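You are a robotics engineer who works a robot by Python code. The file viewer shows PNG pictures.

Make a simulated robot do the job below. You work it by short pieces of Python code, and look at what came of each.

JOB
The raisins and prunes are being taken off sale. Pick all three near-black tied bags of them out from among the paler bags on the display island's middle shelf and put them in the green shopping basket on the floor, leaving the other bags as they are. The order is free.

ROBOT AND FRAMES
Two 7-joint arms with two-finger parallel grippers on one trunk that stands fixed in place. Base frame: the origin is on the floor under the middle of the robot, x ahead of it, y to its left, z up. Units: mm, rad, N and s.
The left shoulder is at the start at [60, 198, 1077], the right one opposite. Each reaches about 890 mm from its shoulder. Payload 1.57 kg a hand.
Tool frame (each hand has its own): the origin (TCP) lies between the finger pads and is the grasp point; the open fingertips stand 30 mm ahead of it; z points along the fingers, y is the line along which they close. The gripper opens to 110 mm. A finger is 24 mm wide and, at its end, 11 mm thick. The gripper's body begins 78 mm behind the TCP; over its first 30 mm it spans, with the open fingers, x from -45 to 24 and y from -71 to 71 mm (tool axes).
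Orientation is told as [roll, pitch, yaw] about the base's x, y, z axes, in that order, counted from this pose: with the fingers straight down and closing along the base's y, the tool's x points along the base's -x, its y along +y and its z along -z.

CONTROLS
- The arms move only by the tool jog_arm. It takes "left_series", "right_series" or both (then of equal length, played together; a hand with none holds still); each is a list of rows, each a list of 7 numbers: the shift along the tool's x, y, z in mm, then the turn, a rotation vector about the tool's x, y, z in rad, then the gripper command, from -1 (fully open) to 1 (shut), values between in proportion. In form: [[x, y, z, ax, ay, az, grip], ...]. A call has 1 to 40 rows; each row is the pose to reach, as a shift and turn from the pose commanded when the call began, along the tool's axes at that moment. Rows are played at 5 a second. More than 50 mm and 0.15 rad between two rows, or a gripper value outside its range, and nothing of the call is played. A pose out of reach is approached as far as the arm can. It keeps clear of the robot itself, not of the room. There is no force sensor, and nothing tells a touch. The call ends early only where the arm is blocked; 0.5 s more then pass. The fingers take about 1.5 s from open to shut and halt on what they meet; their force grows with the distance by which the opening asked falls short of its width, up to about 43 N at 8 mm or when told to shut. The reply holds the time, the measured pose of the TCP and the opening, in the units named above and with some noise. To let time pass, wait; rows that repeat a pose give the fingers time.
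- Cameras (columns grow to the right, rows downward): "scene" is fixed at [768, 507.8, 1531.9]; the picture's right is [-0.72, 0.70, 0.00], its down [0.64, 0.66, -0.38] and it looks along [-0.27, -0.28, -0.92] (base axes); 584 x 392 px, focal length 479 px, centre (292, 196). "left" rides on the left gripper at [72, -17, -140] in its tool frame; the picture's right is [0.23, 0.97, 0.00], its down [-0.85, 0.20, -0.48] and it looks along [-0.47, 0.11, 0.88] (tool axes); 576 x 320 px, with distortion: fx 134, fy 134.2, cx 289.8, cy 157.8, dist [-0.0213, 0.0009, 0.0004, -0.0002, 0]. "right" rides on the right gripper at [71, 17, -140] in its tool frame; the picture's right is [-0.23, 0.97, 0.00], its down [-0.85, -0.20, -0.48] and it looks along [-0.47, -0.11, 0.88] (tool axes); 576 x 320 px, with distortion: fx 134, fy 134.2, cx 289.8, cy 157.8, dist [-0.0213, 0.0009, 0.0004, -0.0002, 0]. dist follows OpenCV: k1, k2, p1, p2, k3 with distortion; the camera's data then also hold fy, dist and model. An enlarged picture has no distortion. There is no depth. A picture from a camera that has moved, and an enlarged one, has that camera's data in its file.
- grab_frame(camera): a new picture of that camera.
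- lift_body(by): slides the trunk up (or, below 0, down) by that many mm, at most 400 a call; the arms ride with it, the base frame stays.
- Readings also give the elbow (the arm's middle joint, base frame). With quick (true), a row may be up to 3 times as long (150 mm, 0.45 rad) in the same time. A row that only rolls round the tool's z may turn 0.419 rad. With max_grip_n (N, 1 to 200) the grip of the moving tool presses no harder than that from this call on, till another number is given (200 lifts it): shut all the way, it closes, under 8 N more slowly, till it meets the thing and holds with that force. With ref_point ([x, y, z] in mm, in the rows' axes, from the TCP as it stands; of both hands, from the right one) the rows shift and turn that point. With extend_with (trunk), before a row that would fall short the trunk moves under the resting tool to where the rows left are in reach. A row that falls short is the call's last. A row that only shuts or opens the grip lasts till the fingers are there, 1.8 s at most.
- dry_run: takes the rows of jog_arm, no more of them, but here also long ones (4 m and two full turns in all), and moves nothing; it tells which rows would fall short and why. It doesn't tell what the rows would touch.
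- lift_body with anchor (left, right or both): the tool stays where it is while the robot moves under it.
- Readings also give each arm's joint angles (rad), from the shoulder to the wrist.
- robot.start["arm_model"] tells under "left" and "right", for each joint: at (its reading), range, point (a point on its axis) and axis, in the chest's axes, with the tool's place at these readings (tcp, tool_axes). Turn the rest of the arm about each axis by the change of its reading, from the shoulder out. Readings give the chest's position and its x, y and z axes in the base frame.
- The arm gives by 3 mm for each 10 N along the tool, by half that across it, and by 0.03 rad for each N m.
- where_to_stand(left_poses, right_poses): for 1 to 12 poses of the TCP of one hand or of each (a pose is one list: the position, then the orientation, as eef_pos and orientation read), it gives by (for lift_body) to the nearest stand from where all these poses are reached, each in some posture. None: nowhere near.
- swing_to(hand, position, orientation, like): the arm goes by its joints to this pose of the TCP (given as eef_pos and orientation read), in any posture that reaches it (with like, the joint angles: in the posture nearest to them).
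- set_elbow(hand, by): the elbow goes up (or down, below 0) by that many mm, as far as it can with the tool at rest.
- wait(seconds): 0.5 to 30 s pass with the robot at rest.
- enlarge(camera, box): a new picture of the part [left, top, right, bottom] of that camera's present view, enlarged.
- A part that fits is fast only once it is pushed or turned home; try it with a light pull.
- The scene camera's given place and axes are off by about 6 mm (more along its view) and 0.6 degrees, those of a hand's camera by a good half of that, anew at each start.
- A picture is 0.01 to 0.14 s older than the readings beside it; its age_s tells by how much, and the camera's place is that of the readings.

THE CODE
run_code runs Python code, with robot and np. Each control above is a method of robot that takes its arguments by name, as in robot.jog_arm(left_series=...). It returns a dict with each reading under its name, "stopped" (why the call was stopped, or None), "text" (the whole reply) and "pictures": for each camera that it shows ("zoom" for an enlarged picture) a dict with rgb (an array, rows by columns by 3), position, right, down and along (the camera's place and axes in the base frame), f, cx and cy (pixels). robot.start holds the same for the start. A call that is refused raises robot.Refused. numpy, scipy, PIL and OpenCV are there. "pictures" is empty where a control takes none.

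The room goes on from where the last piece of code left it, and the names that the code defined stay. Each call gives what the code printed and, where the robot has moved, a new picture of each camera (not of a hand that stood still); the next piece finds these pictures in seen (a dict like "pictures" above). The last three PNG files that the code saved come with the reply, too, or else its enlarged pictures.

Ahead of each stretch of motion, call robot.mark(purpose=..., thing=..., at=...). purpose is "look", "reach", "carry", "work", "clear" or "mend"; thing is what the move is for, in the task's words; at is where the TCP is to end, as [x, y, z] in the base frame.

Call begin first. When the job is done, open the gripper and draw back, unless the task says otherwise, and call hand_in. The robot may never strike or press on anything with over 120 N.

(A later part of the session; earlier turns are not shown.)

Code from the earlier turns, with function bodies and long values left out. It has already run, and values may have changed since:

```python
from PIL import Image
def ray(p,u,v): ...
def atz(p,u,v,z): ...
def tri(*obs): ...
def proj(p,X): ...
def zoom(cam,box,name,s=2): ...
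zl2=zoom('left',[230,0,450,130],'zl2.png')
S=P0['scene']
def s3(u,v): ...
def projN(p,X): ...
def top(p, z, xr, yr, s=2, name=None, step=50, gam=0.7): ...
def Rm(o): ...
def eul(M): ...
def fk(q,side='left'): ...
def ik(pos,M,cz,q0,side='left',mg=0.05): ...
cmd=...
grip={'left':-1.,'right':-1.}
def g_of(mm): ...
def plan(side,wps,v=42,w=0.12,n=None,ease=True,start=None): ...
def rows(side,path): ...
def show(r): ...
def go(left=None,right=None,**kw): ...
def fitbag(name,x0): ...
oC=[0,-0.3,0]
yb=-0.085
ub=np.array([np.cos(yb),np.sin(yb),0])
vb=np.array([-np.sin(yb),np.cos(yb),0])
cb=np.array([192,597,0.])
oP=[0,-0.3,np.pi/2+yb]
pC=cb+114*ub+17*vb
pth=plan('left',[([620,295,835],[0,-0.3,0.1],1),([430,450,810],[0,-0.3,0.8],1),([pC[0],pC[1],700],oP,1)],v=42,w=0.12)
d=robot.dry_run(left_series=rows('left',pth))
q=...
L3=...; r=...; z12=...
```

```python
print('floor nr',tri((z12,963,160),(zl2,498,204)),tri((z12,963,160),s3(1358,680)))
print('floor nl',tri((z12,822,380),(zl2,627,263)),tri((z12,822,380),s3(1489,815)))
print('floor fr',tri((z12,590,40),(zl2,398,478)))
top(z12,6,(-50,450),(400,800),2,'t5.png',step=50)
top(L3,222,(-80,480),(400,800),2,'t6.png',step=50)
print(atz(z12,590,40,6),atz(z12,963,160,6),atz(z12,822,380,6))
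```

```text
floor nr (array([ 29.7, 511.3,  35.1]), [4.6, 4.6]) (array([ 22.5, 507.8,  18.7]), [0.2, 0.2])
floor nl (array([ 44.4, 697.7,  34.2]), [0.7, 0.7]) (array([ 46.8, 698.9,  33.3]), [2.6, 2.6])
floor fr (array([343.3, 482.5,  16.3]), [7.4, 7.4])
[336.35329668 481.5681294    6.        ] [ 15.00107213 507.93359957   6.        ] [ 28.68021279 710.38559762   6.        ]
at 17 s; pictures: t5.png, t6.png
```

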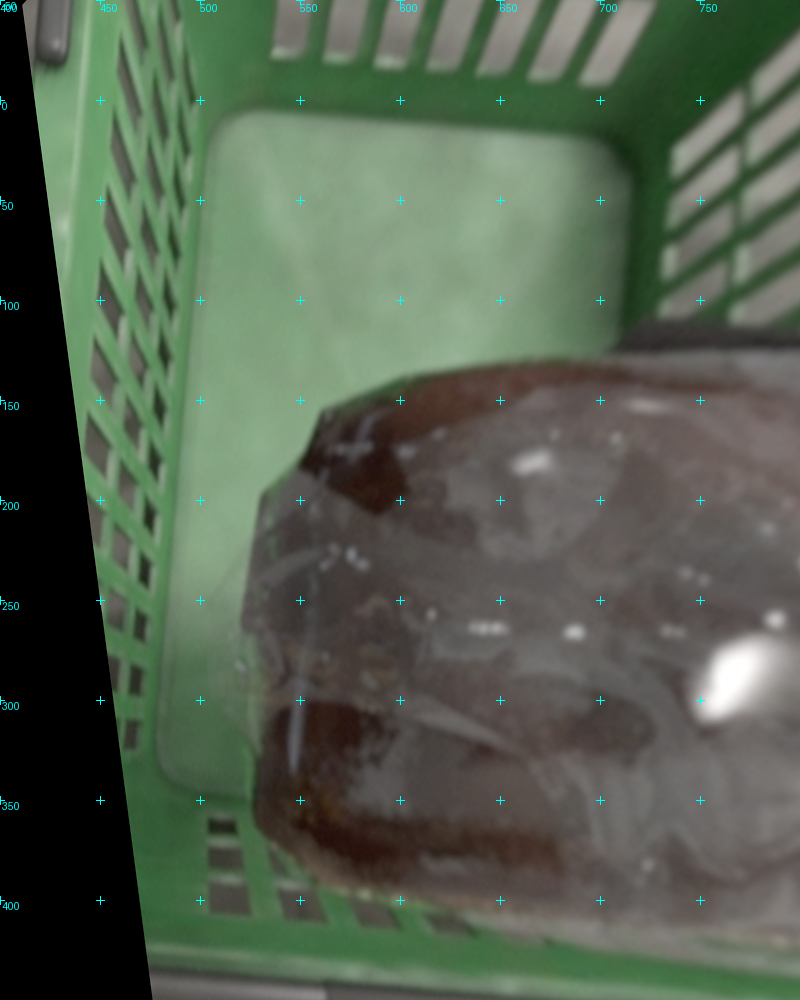

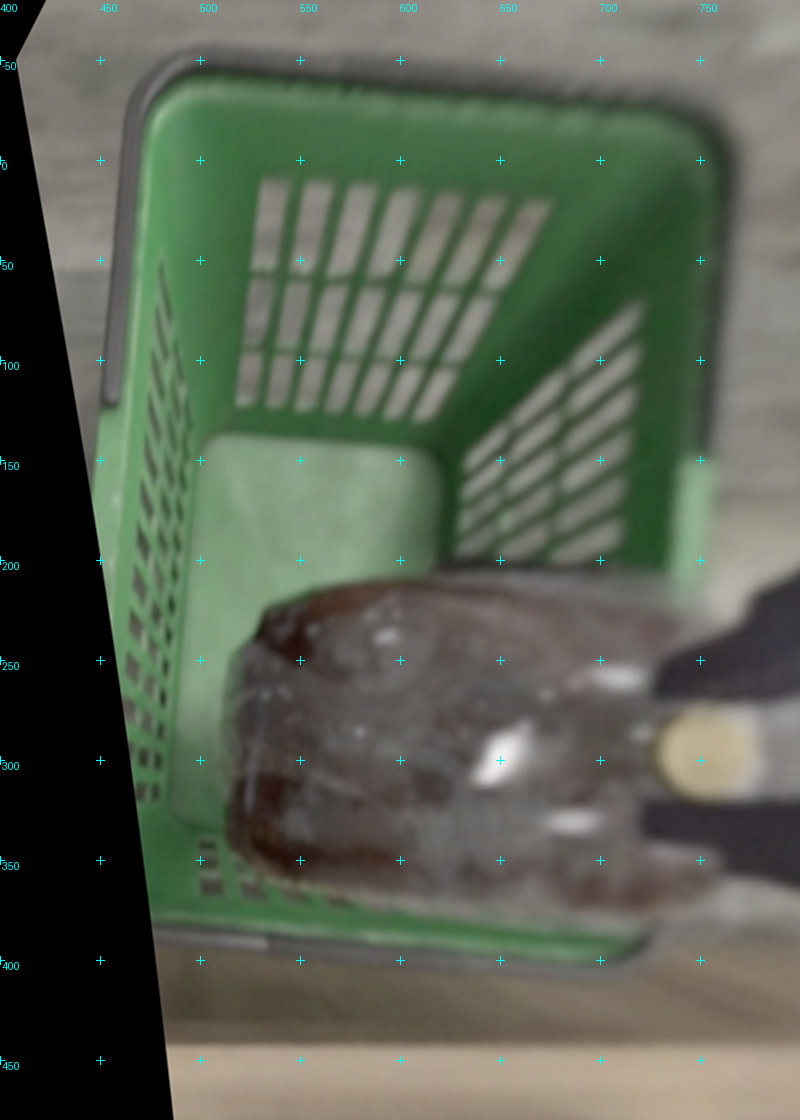

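```python
cb=np.array([184,597,0.]);pC=cb+115*ub+17*vb;pC[2]=134
robot.mark(purpose='carry',thing='near-black bag of raisins into the green basket',at=pC.round().tolist())
pth=plan('left',[([pC[0]-4,pC[1],280],oP,1),(pC+[0,0,22],oP,1)],v=40,n=7)
pth+=[(pC+[0,0,10],Rm(oP),1.),(pC+[0,0,3],Rm(oP),1.),(pC,Rm(oP),1.)]
pth=plan('left',[([pC[0]-4,pC[1],280],oP,1),(pC,oP,1)],v=34)
print([round(p_[0][2]) for p_ in pth])
r=go(pth)
z12=zoom('left',[150,10,430,190],'z12.png')
z13=zoom('scene',[350,160,570,360],'z13.png')
```

```text
[387, 362, 329, 296, 262, 229, 196, 166, 144, 134]
stopped None t 19.4
left_eef_pos [299.3, 602.7, 135.7]
left_orientation [0.004, -0.296, 1.486]
left_opening 0.0
left_joint angles [0.805, 1.52, -0.461, 1.161, -0.262, -0.012, 1.03]
left_elbow [261.3, 413.4, 681.7]
right_eef_pos [331.4, -300.0, 630.9]
chest position [0.9, 0.4, 778.5]
at 19 s; pictures: scene, left, z12.png, z13.png
```

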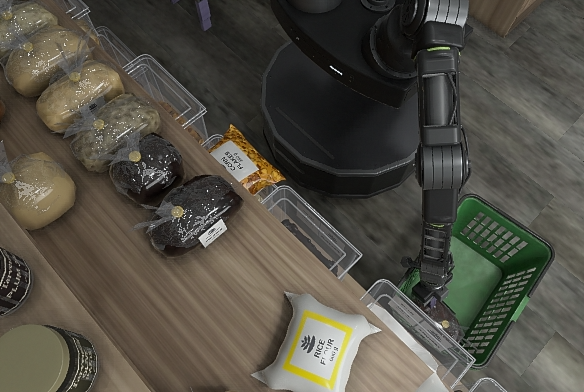

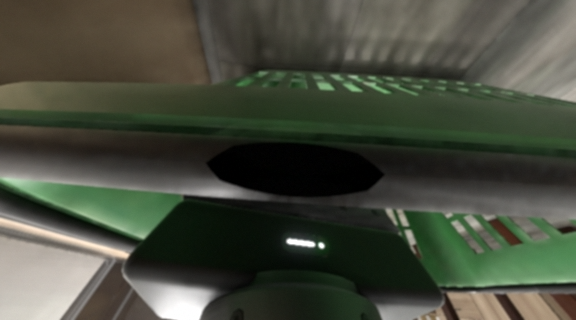

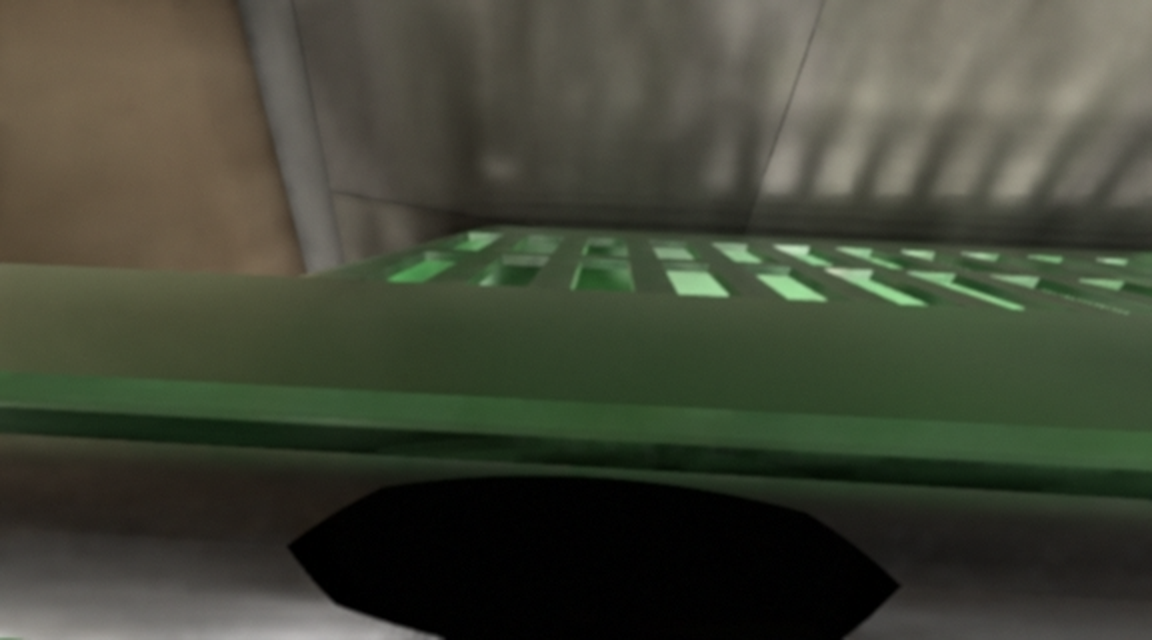

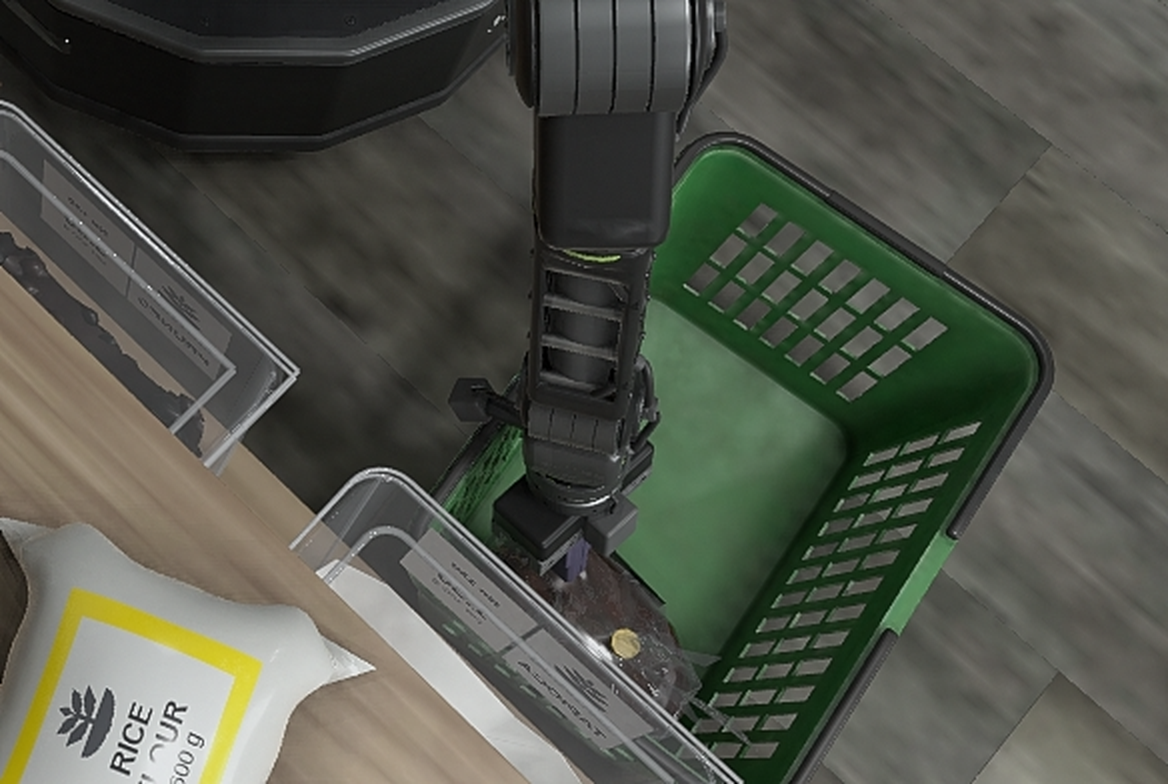

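```python
print(r['text'])
z14=zoom('scene',[380,220,530,392],'z14.png')
z15=zoom('right',[430,0,576,100],'z15.png')
S2=robot.grab_frame(camera='scene')['pictures']['scene']
z16=zoom('scene',[350,160,584,392],'tmp.png')
a=top(S,232,(-100,500),(380,880),1.4);b=top(z16,232,(-100,500),(380,880),1.4)
I=Image.new('RGB',(a.width*2,a.height));I.paste(a,(0,0));I.paste(b,(a.width,0));I.save('t7.png')
print('knot',atz(z13,624,642,105))
```

```text
clock: 19.4
left_eef_pos: [299.3, 602.7, 135.7]
left_orientation: [0.004, -0.296, 1.486]
left_opening: 0.0
left_joint angles: [0.805, 1.52, -0.461, 1.161, -0.262, -0.012, 1.03]
left_elbow: [261.3, 413.4, 681.7]
right_eef_pos: [331.4, -300.0, 630.9]
right_orientation: [-0.002, 0.002, 0.0]
right_opening: 110.5
right_joint angles: [-0.103, -0.138, -0.316, 2.393, -0.513, 0.873, 0.122]
right_elbow: [53.6, -315.6, 1064.8]
left joints allow a turn about the tool's z of: [5.76, -4.887]
trunk travel left (down, up): [-225.0, 365.0]
chest position: [0.9, 0.4, 778.5]
chest axes: [[1.0, 0.0, -0.001], [0.0, 1.0, -0.0006], [0.001, 0.0006, 1.0]]
knot [315.55813028 680.19829989 105.        ]
at 19 s; pictures: z15.png, tmp.png, t7.png
```

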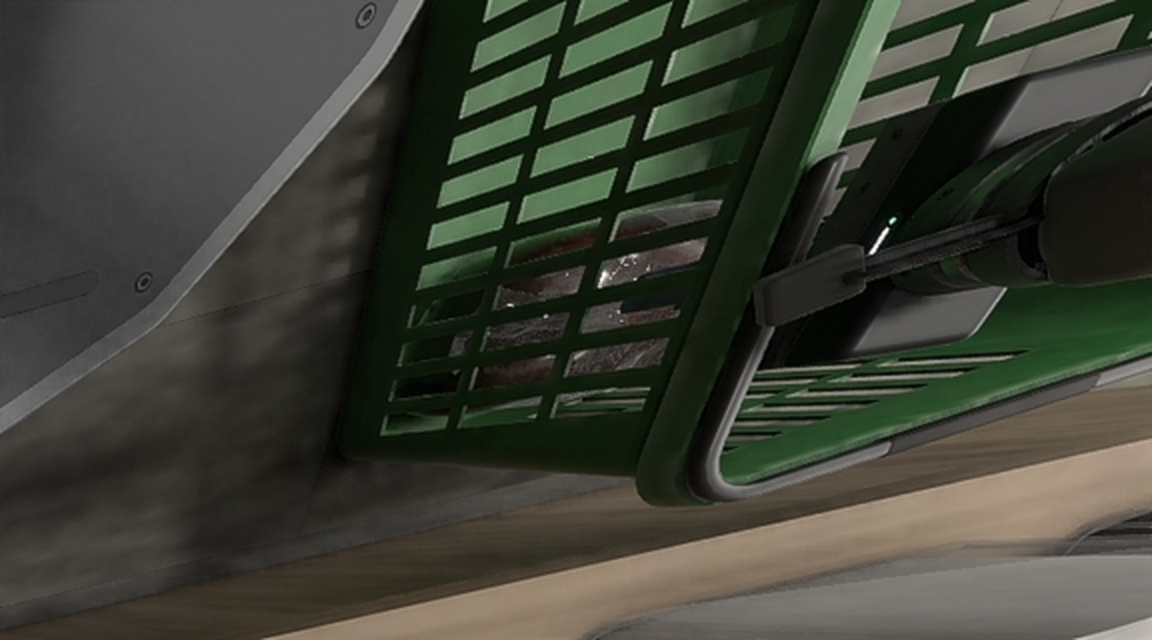

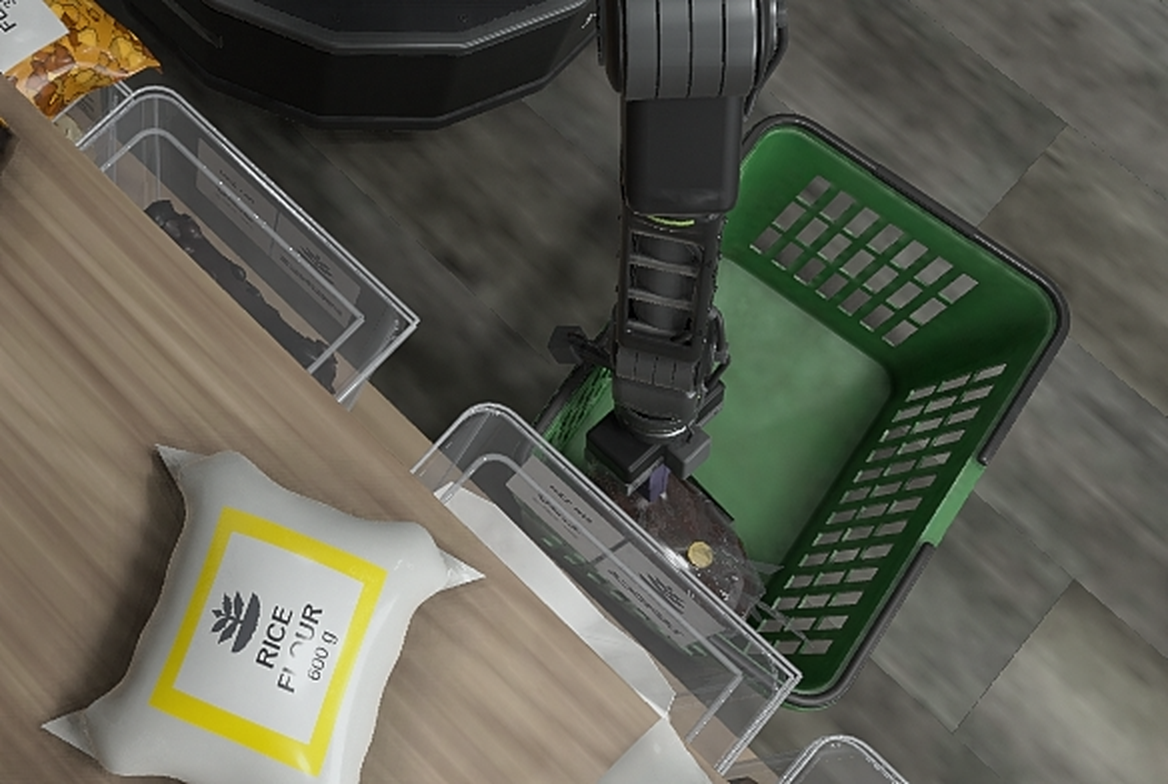

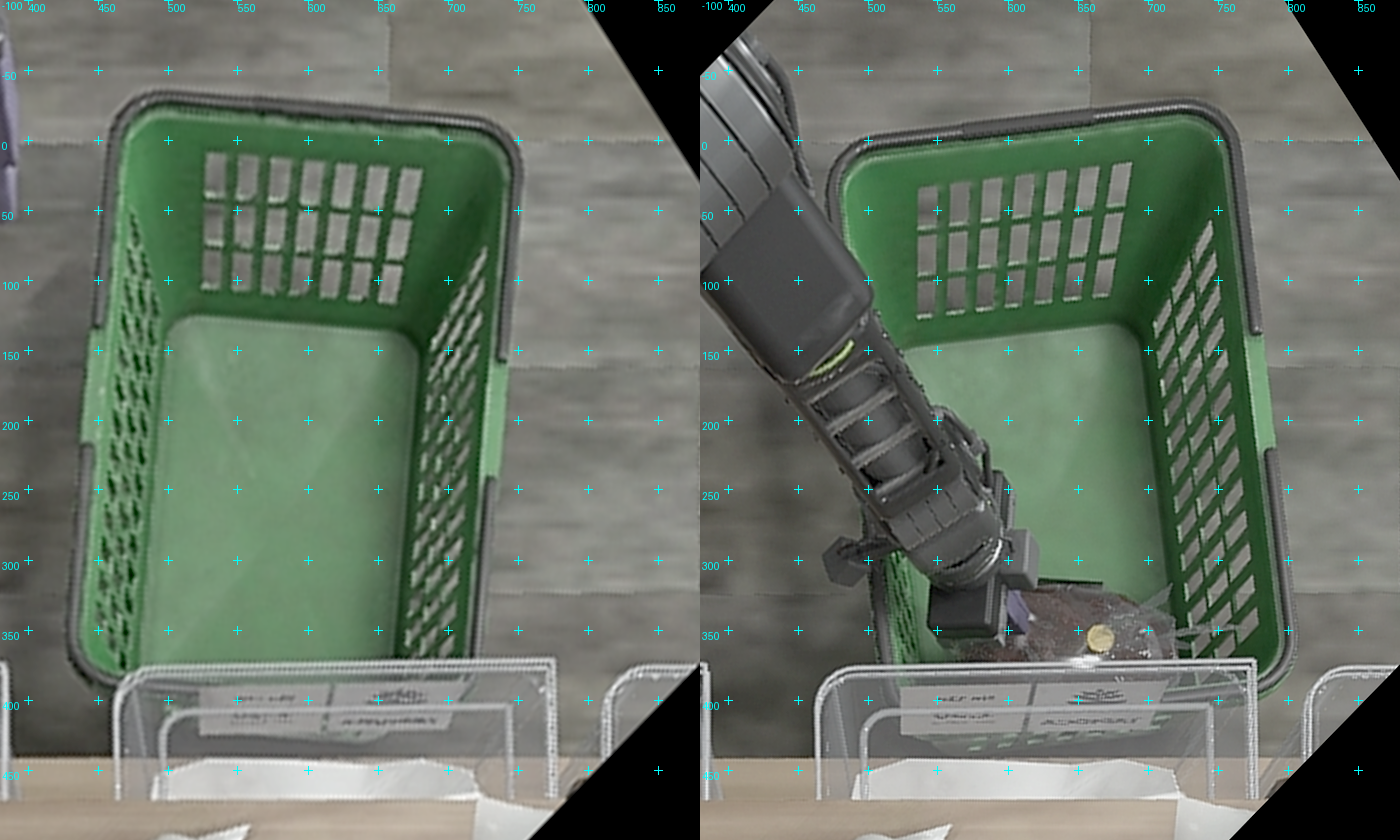

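```python
robot.mark(purpose='mend',thing='green basket, shifted: slide it back by its rim',at=[213,495,222])
oR=[0.14,0,0.12]
pth=plan('left',[([299,599,190],oP,1),([297,597,275],oP,0.6),([262,545,325],[0.05,-0.18,0.95],0.1),([215,483,315],oR,g_of(70))],v=36,w=0.13)
print(len(pth),robot.dry_run(left_series=rows('left',pth))['text'])
r=go(pth)
L4=robot.grab_frame(camera='left')['pictures']['left']
z16=zoom('scene',[350,160,584,392],'z16.png')
z17=zoom('left',[200,40,520,220],'z17.png')
a=top(z16,232,(-100,500),(380,880),1.4);b=top(L4,232,(-100,500),(380,880),1.4)
I=Image.new('RGB',(a.width*2,a.height));I.paste(a,(0,0));I.paste(b,(a.width,0));I.save('t7.png')
```

```text
17 every row is in reach
stopped None t 23.6
left_eef_pos [213.3, 483.1, 315.7]
left_orientation [0.141, -0.001, 0.12]
left_opening 70.1
left_joint angles [0.363, 1.005, -0.777, 2.159, -0.88, -0.347, 0.288]
left_elbow [306.9, 360.1, 868.7]
right_eef_pos [329.6, -300.0, 629.9]
chest position [1.4, -0.4, 776.3]
at 24 s; pictures: scene, left, z16.png, z17.png, t7.png
```

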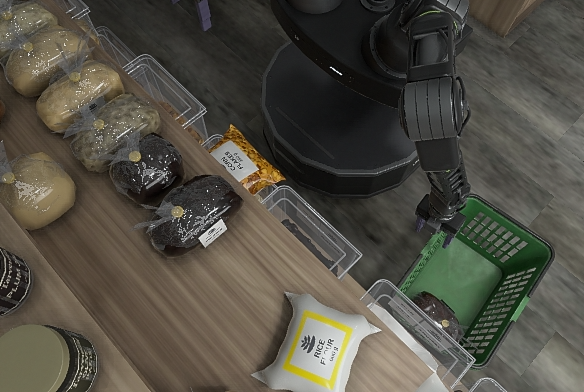

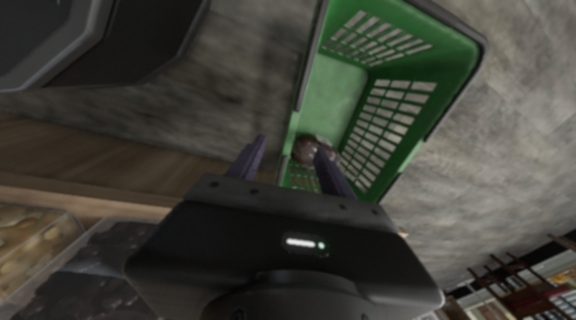

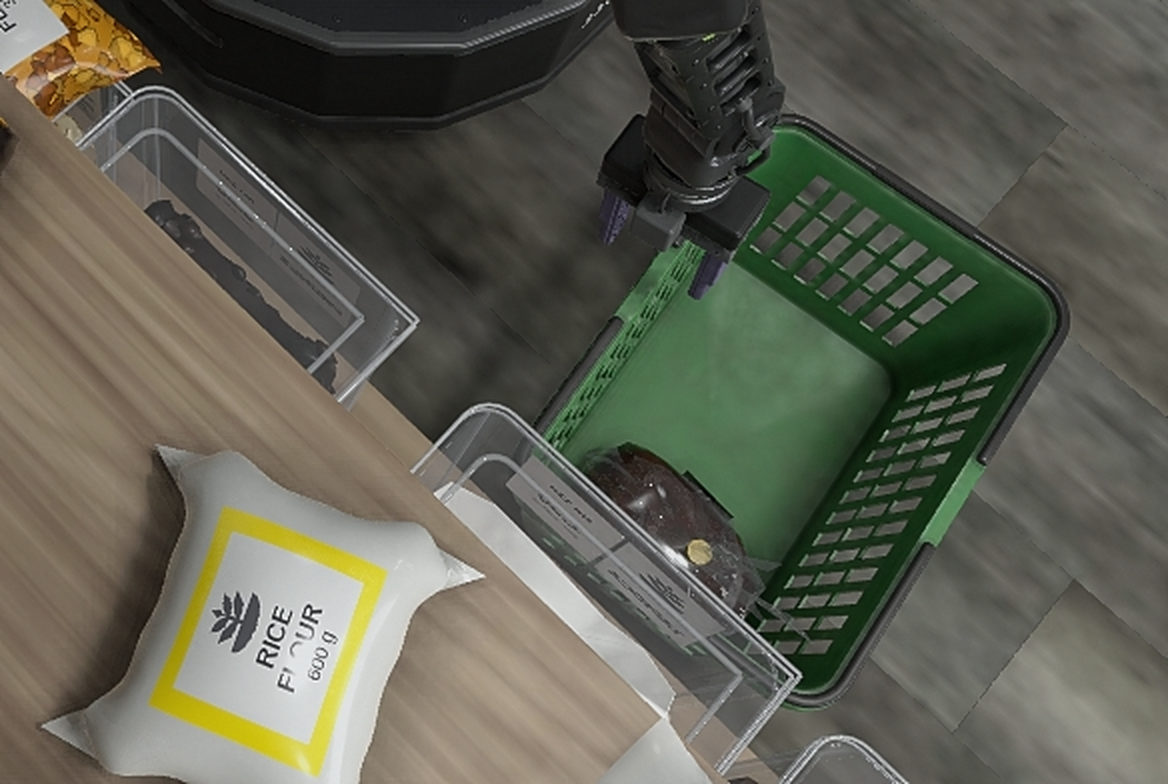

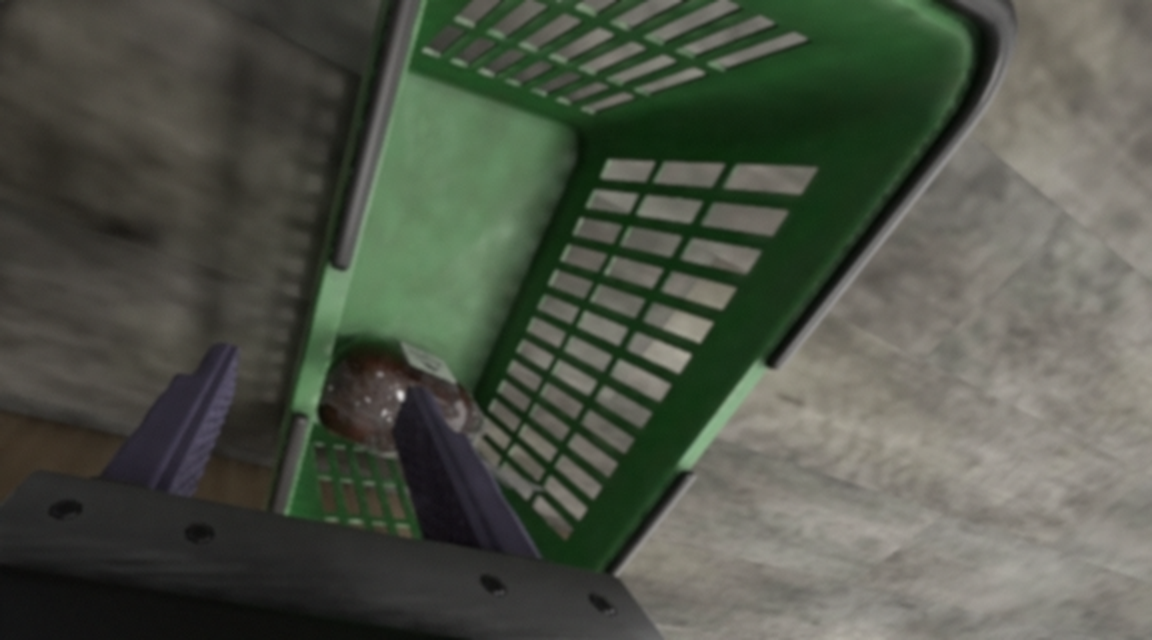

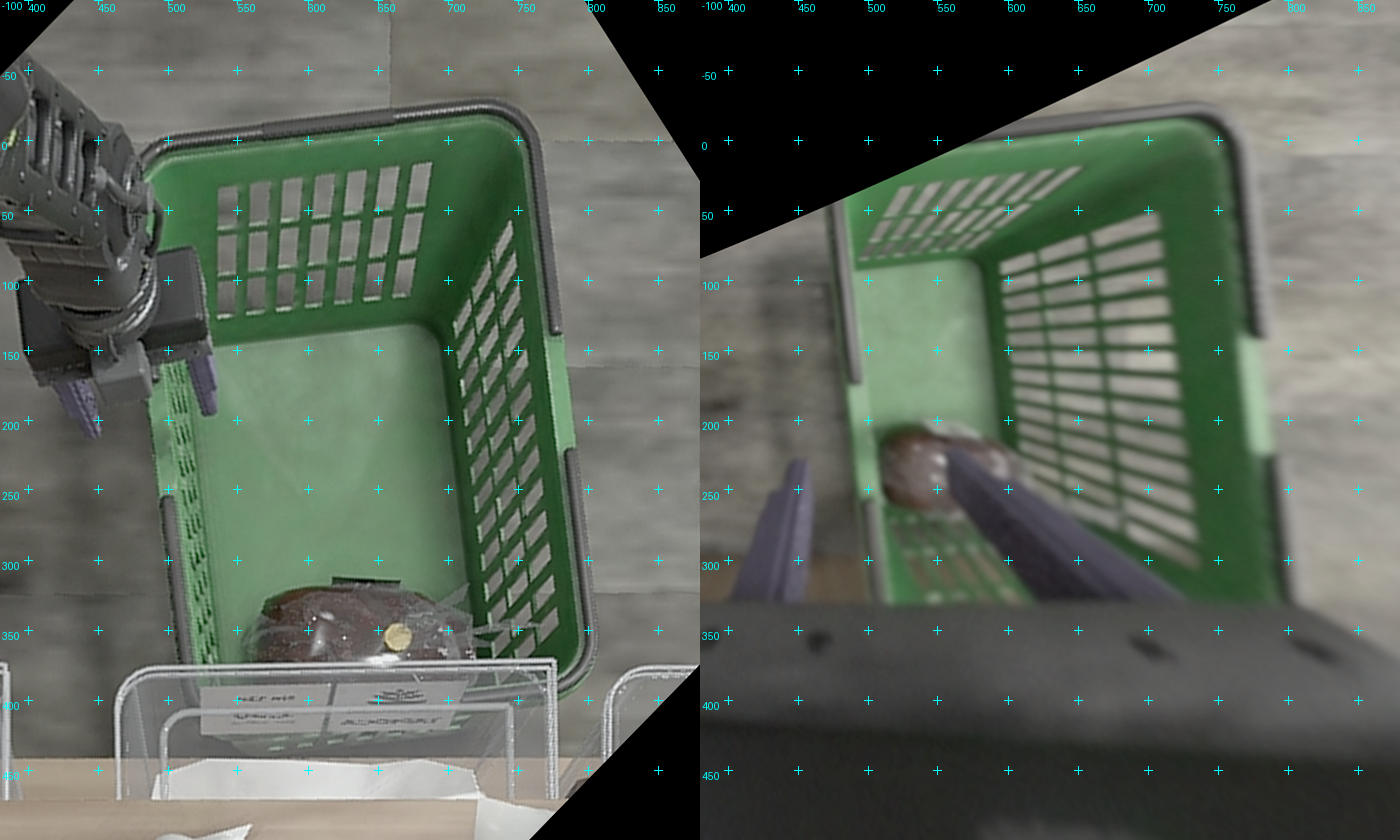

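```python
gR=np.array([215,498,222.])
pth=plan('left',[(gR,oR,g_of(60))],v=30)
pth+=[(pth[-1][0],pth[-1][1],1.0)]
r=go(pth,max_grip_n=35)
z17=zoom('left',[200,40,520,220],'z17.png')
z16=zoom('scene',[350,160,584,392],'z16.png')
```

```text
stopped None t 27.2
left_eef_pos [213.1, 497.6, 222.1]
left_orientation [0.131, 0.002, 0.113]
left_opening 16.9
left_joint angles [0.529, 1.274, -0.677, 1.868, -0.827, -0.354, 0.297]
left_elbow [308.0, 385.2, 778.1]
right_eef_pos [329.7, -299.9, 630.0]
chest position [1.5, -0.3, 776.3]
at 27 s; pictures: scene, left, z17.png, z16.png
```

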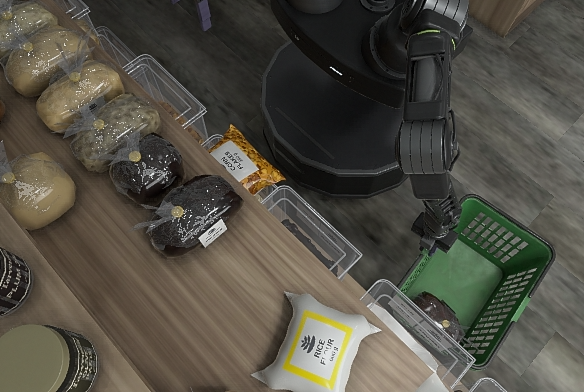

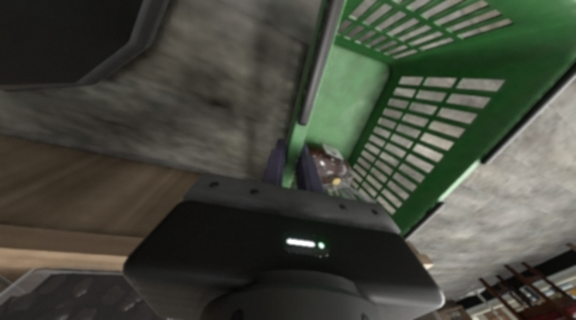

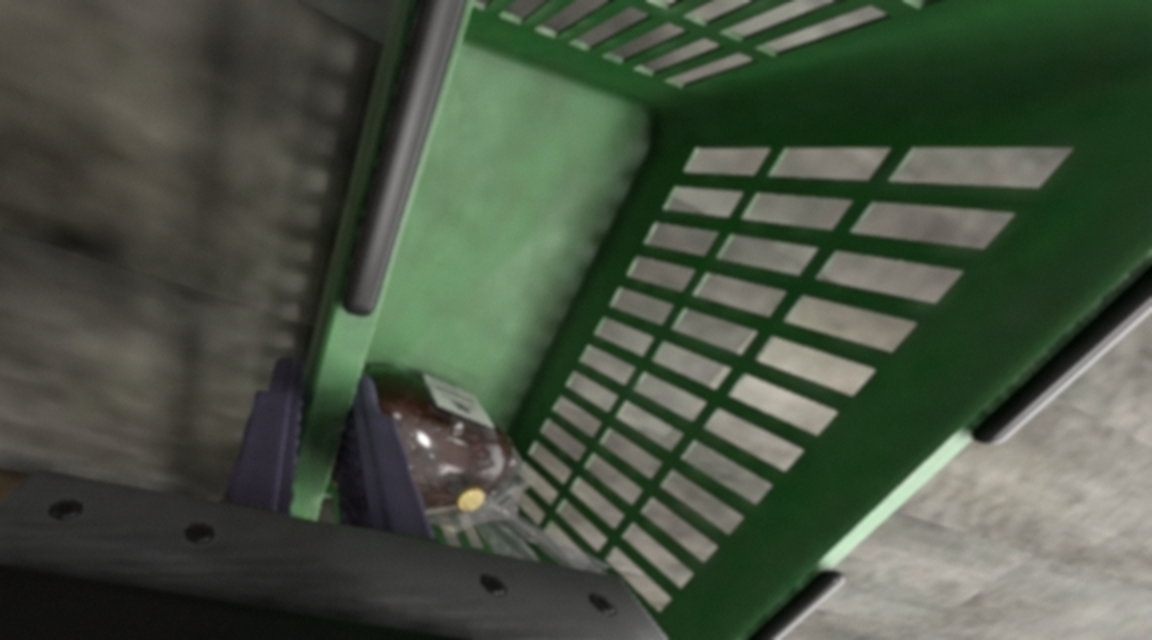

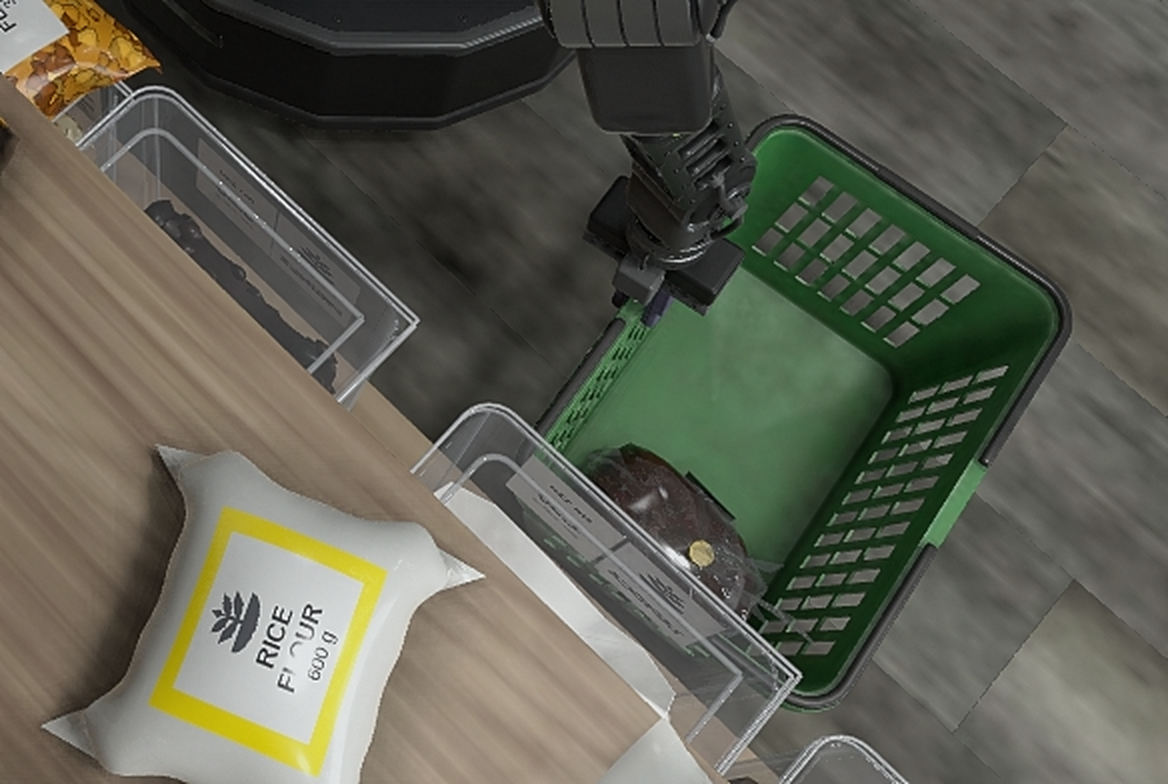

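```python
robot.mark(purpose='mend',thing='green basket, back to its place',at=[175,448,222])
oR2=[0.14,0,-0.085]
r=go(plan('left',[([175,448,222],oR2,1)],v=12,w=0.05))
z16=zoom('scene',[350,160,584,392],'z16.png')
a=top(S,232,(-100,500),(380,880),1.4);b=top(z16,232,(-100,500),(380,880),1.4)
I=Image.new('RGB',(a.width*2,a.height));I.paste(a,(0,0));I.paste(b,(a.width,0));I.save('t7.png')
```

```text
stopped None t 29.2
left_eef_pos [173.9, 446.6, 222.5]
left_orientation [0.129, -0.002, -0.079]
left_opening 16.9
left_joint angles [0.368, 1.443, -0.799, 2.051, -0.623, -0.646, 0.079]
left_elbow [339.6, 330.9, 744.1]
right_eef_pos [329.7, -300.0, 630.1]
chest position [0.5, 1.8, 775.3]
at 29 s; pictures: scene, left, z16.png, t7.png
```

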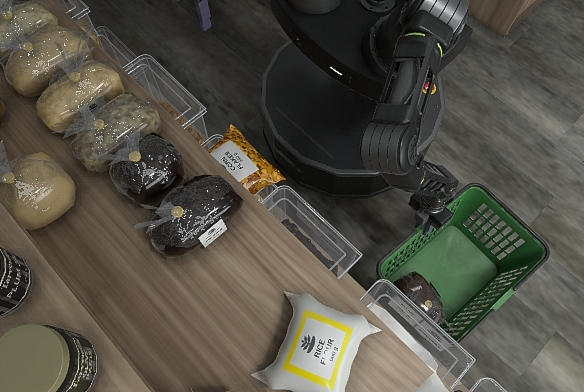

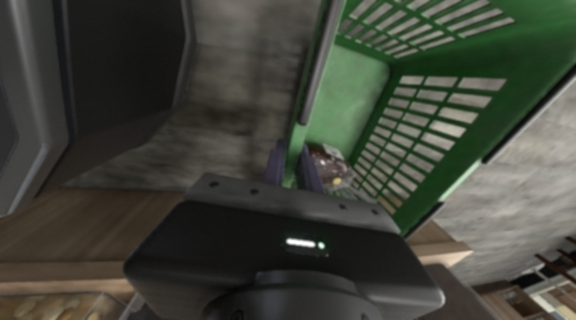

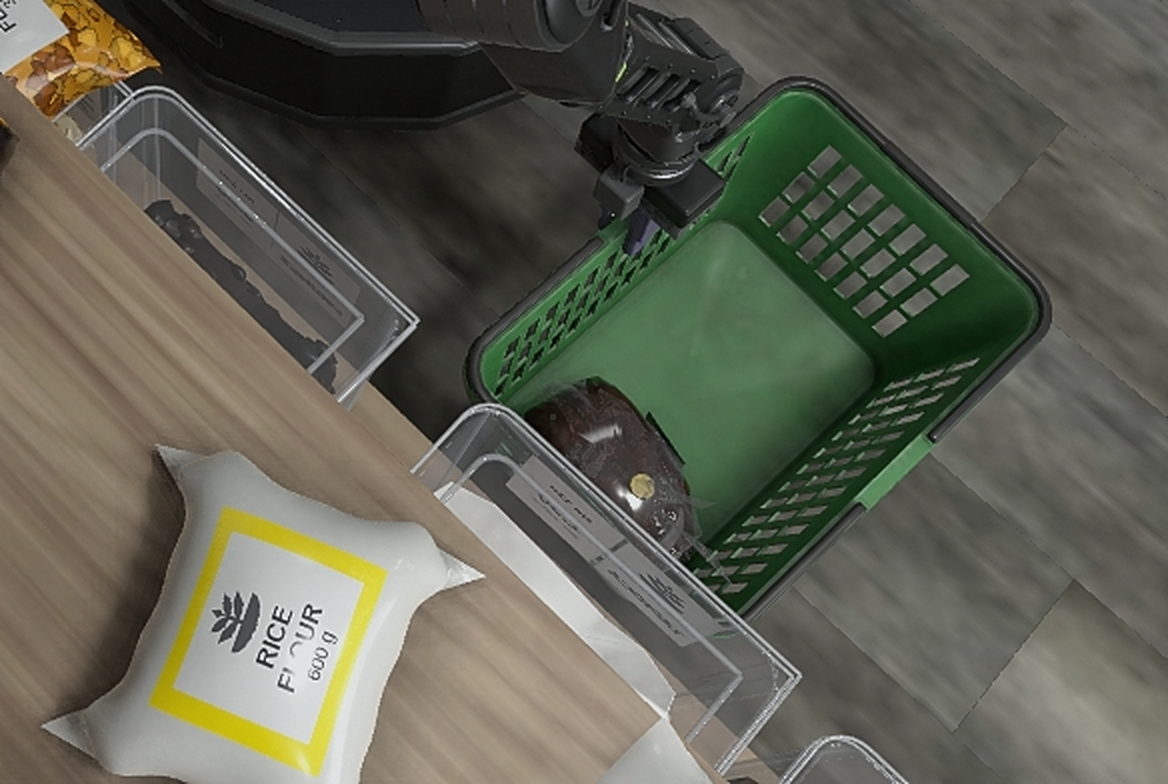

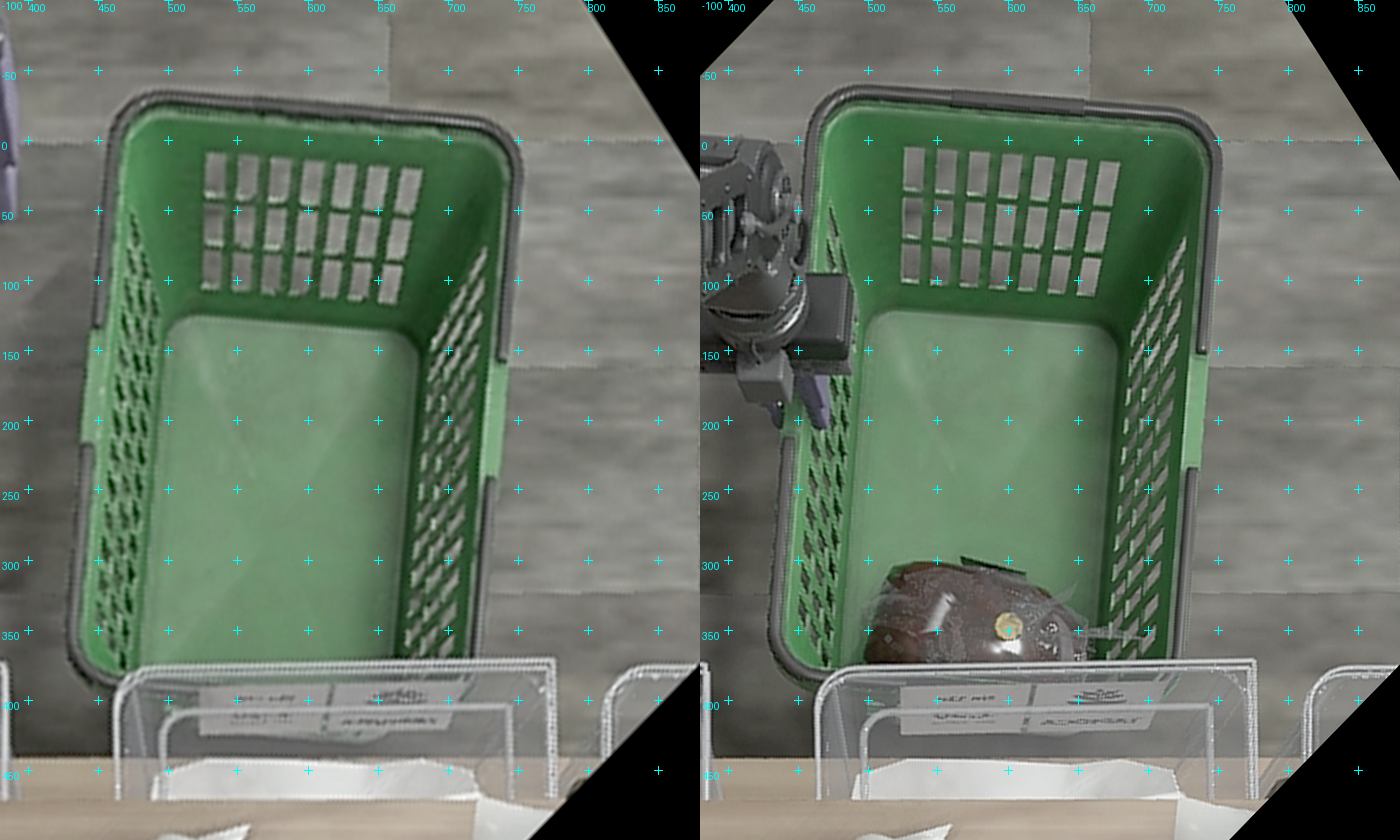

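```python
oB=[0,-0.35,0];zB=Rm(oB)[:,2]
kB=np.array([700.8,146,717.4]);gB=kB+np.array([-6.5,0,25.5])
pre=gB-55*zB
g70=g_of(70);g60=g_of(60)
p0,M0=cmd['left']
grip['left']=g60
op=[(p0.copy(),M0.copy(),g60)]
pth=plan('left',[([177,438,295],oR2,g60),([250,450,520],[0.03,-0.1,0],g60),([400,370,750],[0,-0.28,0],g60),([570,215,835],oB,g60),(pre,oB,g60)],v=44)
print(len(pth),pre)
print(robot.dry_run(left_series=rows('left',op+pth))['text'])
q=np.array(r['left_joint angles'])
for p_,M_,g_ in pth[::2]+[pth[-1]]:
    q,e=ik(p_,M_,776,q);print(p_.round(),q.round(2),round(e,1),(fk(q)[2][3]+[3,2,776]).round())
```

```text
25 [675.44062059 146.         794.56549921]
every row is in reach
[175. 445. 239.] [ 0.33  1.42 -0.81  2.11 -0.61 -0.66  0.07] 0.0 [344. 324. 756.]
[178. 438. 313.] [ 0.21  1.2  -0.9   2.32 -0.72 -0.64  0.07] 0.0 [344. 316. 832.]
[198. 443. 396.] [ 0.13  0.8  -1.    2.44 -1.08 -0.43  0.23] 0.0 [289. 324. 946.]
[230. 449. 475.] [-0.28  0.82 -1.45  2.45 -1.68 -0.64  0.9 ] 0.0 [290. 243. 982.]
[265. 448. 553.] [-0.56  0.91 -1.78  2.41 -1.92 -0.9   1.19] 0.0 [282. 174. 993.]
[304. 431. 628.] [-0.77  1.   -2.01  2.34 -2.04 -1.12  1.39] 0.0 [264. 118. 997.]
[349. 404. 695.] [-0.92  1.08 -2.15  2.24 -2.09 -1.3   1.58] 0.0 [244.  76. 995.]
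[402. 368. 752.] [-1.06  1.08 -2.18  2.1  -2.14 -1.36  1.81] 0.0 [ 216.   54. 1003.]
[459. 320. 794.] [-1.17  1.05 -2.12  1.94 -2.18 -1.36  2.08] 0.0 [ 189.   44. 1013.]
[515. 263. 824.] [-1.21  1.04 -2.01  1.75 -2.21 -1.36  2.33] 0.0 [ 183.   42. 1015.]
[579. 208. 835.] [-1.13  1.04 -1.84  1.5  -2.22 -1.36  2.56] 0.0 [ 204.   49. 1007.]
[644. 165. 813.] [-0.96  1.11 -1.68  1.24 -2.17 -1.36  2.72] 0.0 [248.  56. 979.]
[675. 146. 795.] [-0.86  1.16 -1.62  1.09 -2.14 -1.36  2.8 ] 0.0 [272.  63. 959.]
[675. 146. 795.] [-0.86  1.16 -1.62  1.09 -2.14 -1.36  2.8 ] 0.0 [272.  63. 959.]
at 29 s; pictures: scene
```

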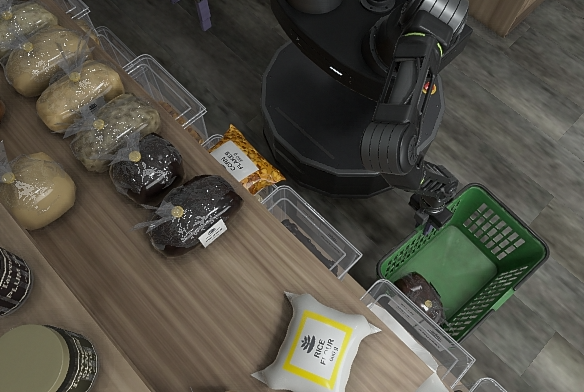

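```python
def sim(pth,q,cz=776,every=2):
    out=[]
    for i,(p_,M_,g_) in enumerate(pth):
        q,e=ik(p_,M_,cz,q)
        if i%every==0 or i==len(pth)-1: print(p_.round(),q.round(2),round(e,1),(fk(q)[2][3]+[3,2,cz]).round())
    return q
q0=np.array(r['left_joint angles'])
pth=plan('left',[([177,440,290],oR2,g60),([230,520,400],[0.14,-0.08,0.0],g60),([330,540,600],[0.12,-0.12,0.1],g60),([450,420,780],[0.05,-0.2,0.1],g60),([590,230,838],oB,g60),(pre,oB,g60)],v=44)
print(len(pth));sim(pth,q0)
print(robot.dry_run(left_series=rows('left',op+pth))['text'])
```

```text
27
[175. 444. 239.] [ 0.33  1.42 -0.81  2.11 -0.61 -0.66  0.07] 0.0 [345. 324. 755.]
[181. 446. 312.] [ 0.23  1.19 -0.9   2.3  -0.74 -0.63  0.08] 0.0 [341. 321. 832.]
[212. 501. 369.] [ 0.27  0.9  -0.96  2.25 -1.12 -0.47  0.31] 0.0 [298. 350. 908.]
[249. 527. 440.] [ 0.07  0.74 -1.15  2.22 -1.63 -0.45  0.85] 0.0 [278. 319. 964.]
[286. 536. 517.] [-0.24  0.8  -1.49  2.17 -1.95 -0.66  1.29] 0.0 [286. 255. 983.]
[326. 540. 593.] [-0.42  0.86 -1.72  2.06 -2.11 -0.89  1.55] 0.0 [286. 211. 990.]
[366. 522. 665.] [-0.57  0.9  -1.88  1.95 -2.2  -1.09  1.72] 0.0 [277. 176. 998.]
[404. 479. 729.] [-0.73  0.95 -2.    1.86 -2.24 -1.26  1.88] 0.0 [ 263.  137. 1004.]
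[447. 424. 778.] [-0.87  0.97 -2.04  1.77 -2.28 -1.36  2.07] 0.0 [ 243.  109. 1011.]
[495. 360. 809.] [-1.01  0.94 -1.98  1.68 -2.31 -1.36  2.26] 0.0 [ 218.   92. 1022.]
[542. 292. 830.] [-1.08  0.96 -1.92  1.59 -2.26 -1.36  2.39] 0.0 [ 208.   75. 1020.]
[595. 225. 838.] [-1.05  1.   -1.79  1.42 -2.24 -1.36  2.57] 0.0 [ 218.   68. 1009.]
[649. 170. 814.] [-0.93  1.09 -1.66  1.21 -2.19 -1.36  2.73] 0.0 [252.  64. 980.]
[675. 146. 795.] [-0.86  1.15 -1.61  1.09 -2.15 -1.36  2.8 ] 0.0 [271.  64. 961.]
every row is in reach
at 29 s; pictures: scene
```

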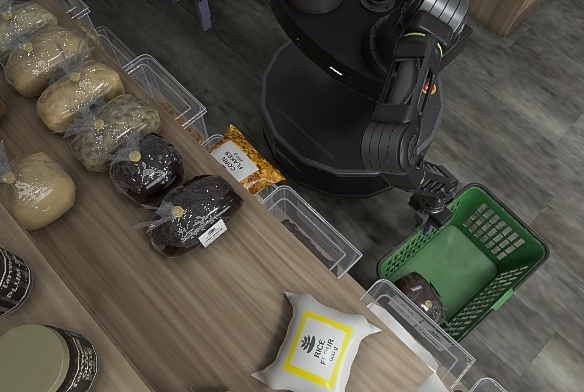

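```python
def simq(pth,q,cz=776):
    Q=[q]
    for (p_,M_,g_) in pth:
        q,e=ik(p_,M_,cz,q);Q.append(q)
    return np.array(Q)
best=[]
for ro in (-0.2,0,0.14):
  for pi_ in (0.25,0.1,-0.1,-0.35):
    pt=plan('left',[([177,440,290],oR2,g60),([240,480,420],[ro,pi_,0.0],g60),([330,470,620],[ro/2,(pi_-0.3)/2,0.1],g60),([450,370,790],[0,-0.3,0.1],g60),([590,220,838],oB,g60),(pre,oB,g60)],v=44)
    Q=simq(pt,q0);print(ro,pi_,len(pt),Q[-1].round(2),np.abs(np.diff(Q,axis=0)).max().round(2))
```

```text
-0.2 0.25 26 [-0.86  1.15 -1.61  1.09 -2.16 -1.36  2.8 ] 0.58
-0.2 0.1 26 [-0.86  1.15 -1.61  1.09 -2.16 -1.36  2.8 ] 0.54
-0.2 -0.1 26 [-0.86  1.15 -1.61  1.09 -2.16 -1.36  2.8 ] 0.45
-0.2 -0.35 27 [-0.86  1.15 -1.61  1.09 -2.16 -1.36  2.8 ] 0.28
0 0.25 25 [-0.04  0.65  0.36  1.09 -0.68  1.24  0.41] 0.48
0 0.1 25 [-0.86  1.15 -1.61  1.09 -2.16 -1.36  2.8 ] 0.66
0 -0.1 25 [-0.86  1.15 -1.61  1.09 -2.16 -1.36  2.8 ] 0.37
0 -0.35 26 [-0.86  1.15 -1.61  1.09 -2.16 -1.36  2.8 ] 0.26
0.14 0.25 25 [-0.2   0.63  0.08  1.09 -0.5   1.19  0.33] 0.41
0.14 0.1 25 [-0.15  0.64  0.17  1.09 -0.56  1.2   0.36] 0.35
0.14 -0.1 25 [-0.86  1.15 -1.61  1.09 -2.16 -1.36  2.8 ] 0.42
0.14 -0.35 26 [-0.86  1.15 -1.61  1.09 -2.16 -1.36  2.8 ] 0.35
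at 29 s; pictures: none, as the robot has not moved
```

```python
for ro in (0.2,0.3,0.4):
  for pi_ in (0.3,0.2,0.1):
    pt=plan('left',[([177,440,290],[0.16,0.03,-0.08],g60),([230,480,410],[ro,pi_,0.0],g60),([330,470,620],[ro*.6,0,0.05],g60),([450,370,790],[0.05,-0.22,0.05],g60),([590,220,838],oB,g60),(pre,oB,g60)],v=44)
    Q=simq(pt,q0);print(ro,pi_,len(pt),Q[-1].round(2),np.abs(np.diff(Q,axis=0)).max().round(2),Q[:,4].min().round(2),Q[:,4].max().round(2))
```

```text
0.2 0.3 25 [-0.32  0.63 -0.12  1.09 -0.36  1.16  0.27] 0.35 -0.8 -0.36
0.2 0.2 25 [-0.31  0.63 -0.1   1.09 -0.37  1.16  0.27] 0.31 -0.83 -0.37
0.2 0.1 25 [-0.3   0.63 -0.09  1.09 -0.38  1.17  0.28] 0.25 -0.9 -0.38
0.3 0.3 26 [-0.46  0.66 -0.38  1.09 -0.18  1.14  0.18] 0.29 -0.72 -0.18
0.3 0.2 25 [-0.48  0.66 -0.4   1.09 -0.16  1.14  0.17] 0.24 -0.74 -0.16
0.3 0.1 25 [-0.5   0.66 -0.44  1.09 -0.14  1.14  0.16] 0.22 -0.77 -0.14
0.4 0.3 26 [-0.59  0.7  -0.61  1.09  0.    1.13  0.09] 0.23 -0.81 0.0
0.4 0.2 26 [-0.61  0.71 -0.65  1.09  0.03  1.13  0.08] 0.23 -0.83 0.03
0.4 0.1 25 [-0.62  0.72 -0.69  1.09  0.06  1.13  0.06] 0.24 -0.85 0.06
at 29 s; pictures: none, as the robot has not moved
```

```python
pt=plan('left',[([177,440,290],[0.16,0.02,-0.08],g60),([230,480,410],[0.3,0.12,0.0],g60),([330,470,620],[0.18,0,0.05],g60),([450,370,790],[0.05,-0.22,0.05],g60),([590,220,838],oB,g60),(pre,oB,g60)],v=44)
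print(robot.dry_run(left_series=rows('left',op+pt))['text'])
robot.mark(purpose='clear',thing='green basket rim',at=[177,440,290])
r=go(op,max_grip_n=200)
robot.mark(purpose='reach',thing='near-black bag of prunes (middle one), by its tied neck',at=gB.round().tolist())
r=go(pt)
L5=robot.grab_frame(camera='left')['pictures']['left']
z9=zoom('left',[160,70,380,200],'z9.png')
z10=zoom('scene',[110,130,260,280],'z10.png')
z16=zoom('scene',[350,160,584,392],'z16.png')
```

```text
every row is in reach
stopped None t 30.3
left_eef_pos [173.1, 446.6, 223.8]
left_orientation [0.14, 0.001, -0.086]
left_opening 59.9
left_joint angles [0.353, 1.45, -0.803, 2.061, -0.597, -0.651, 0.068]
left_elbow [341.0, 325.8, 741.2]
right_eef_pos [329.6, -300.1, 629.8]
chest position [0.4, 1.7, 775.2]
stopped None t 36.6
left_eef_pos [674.4, 145.7, 796.0]
left_orientation [0.0, -0.35, -0.001]
left_opening 59.9
left_joint angles [-0.468, 0.653, -0.384, 1.089, -0.18, 1.145, 0.18]
left_elbow [259.9, 198.5, 1016.5]
right_eef_pos [329.7, -300.5, 629.6]
chest position [1.3, -0.2, 776.4]
at 37 s; pictures: scene, left, z9.png, z10.png, z16.png
```

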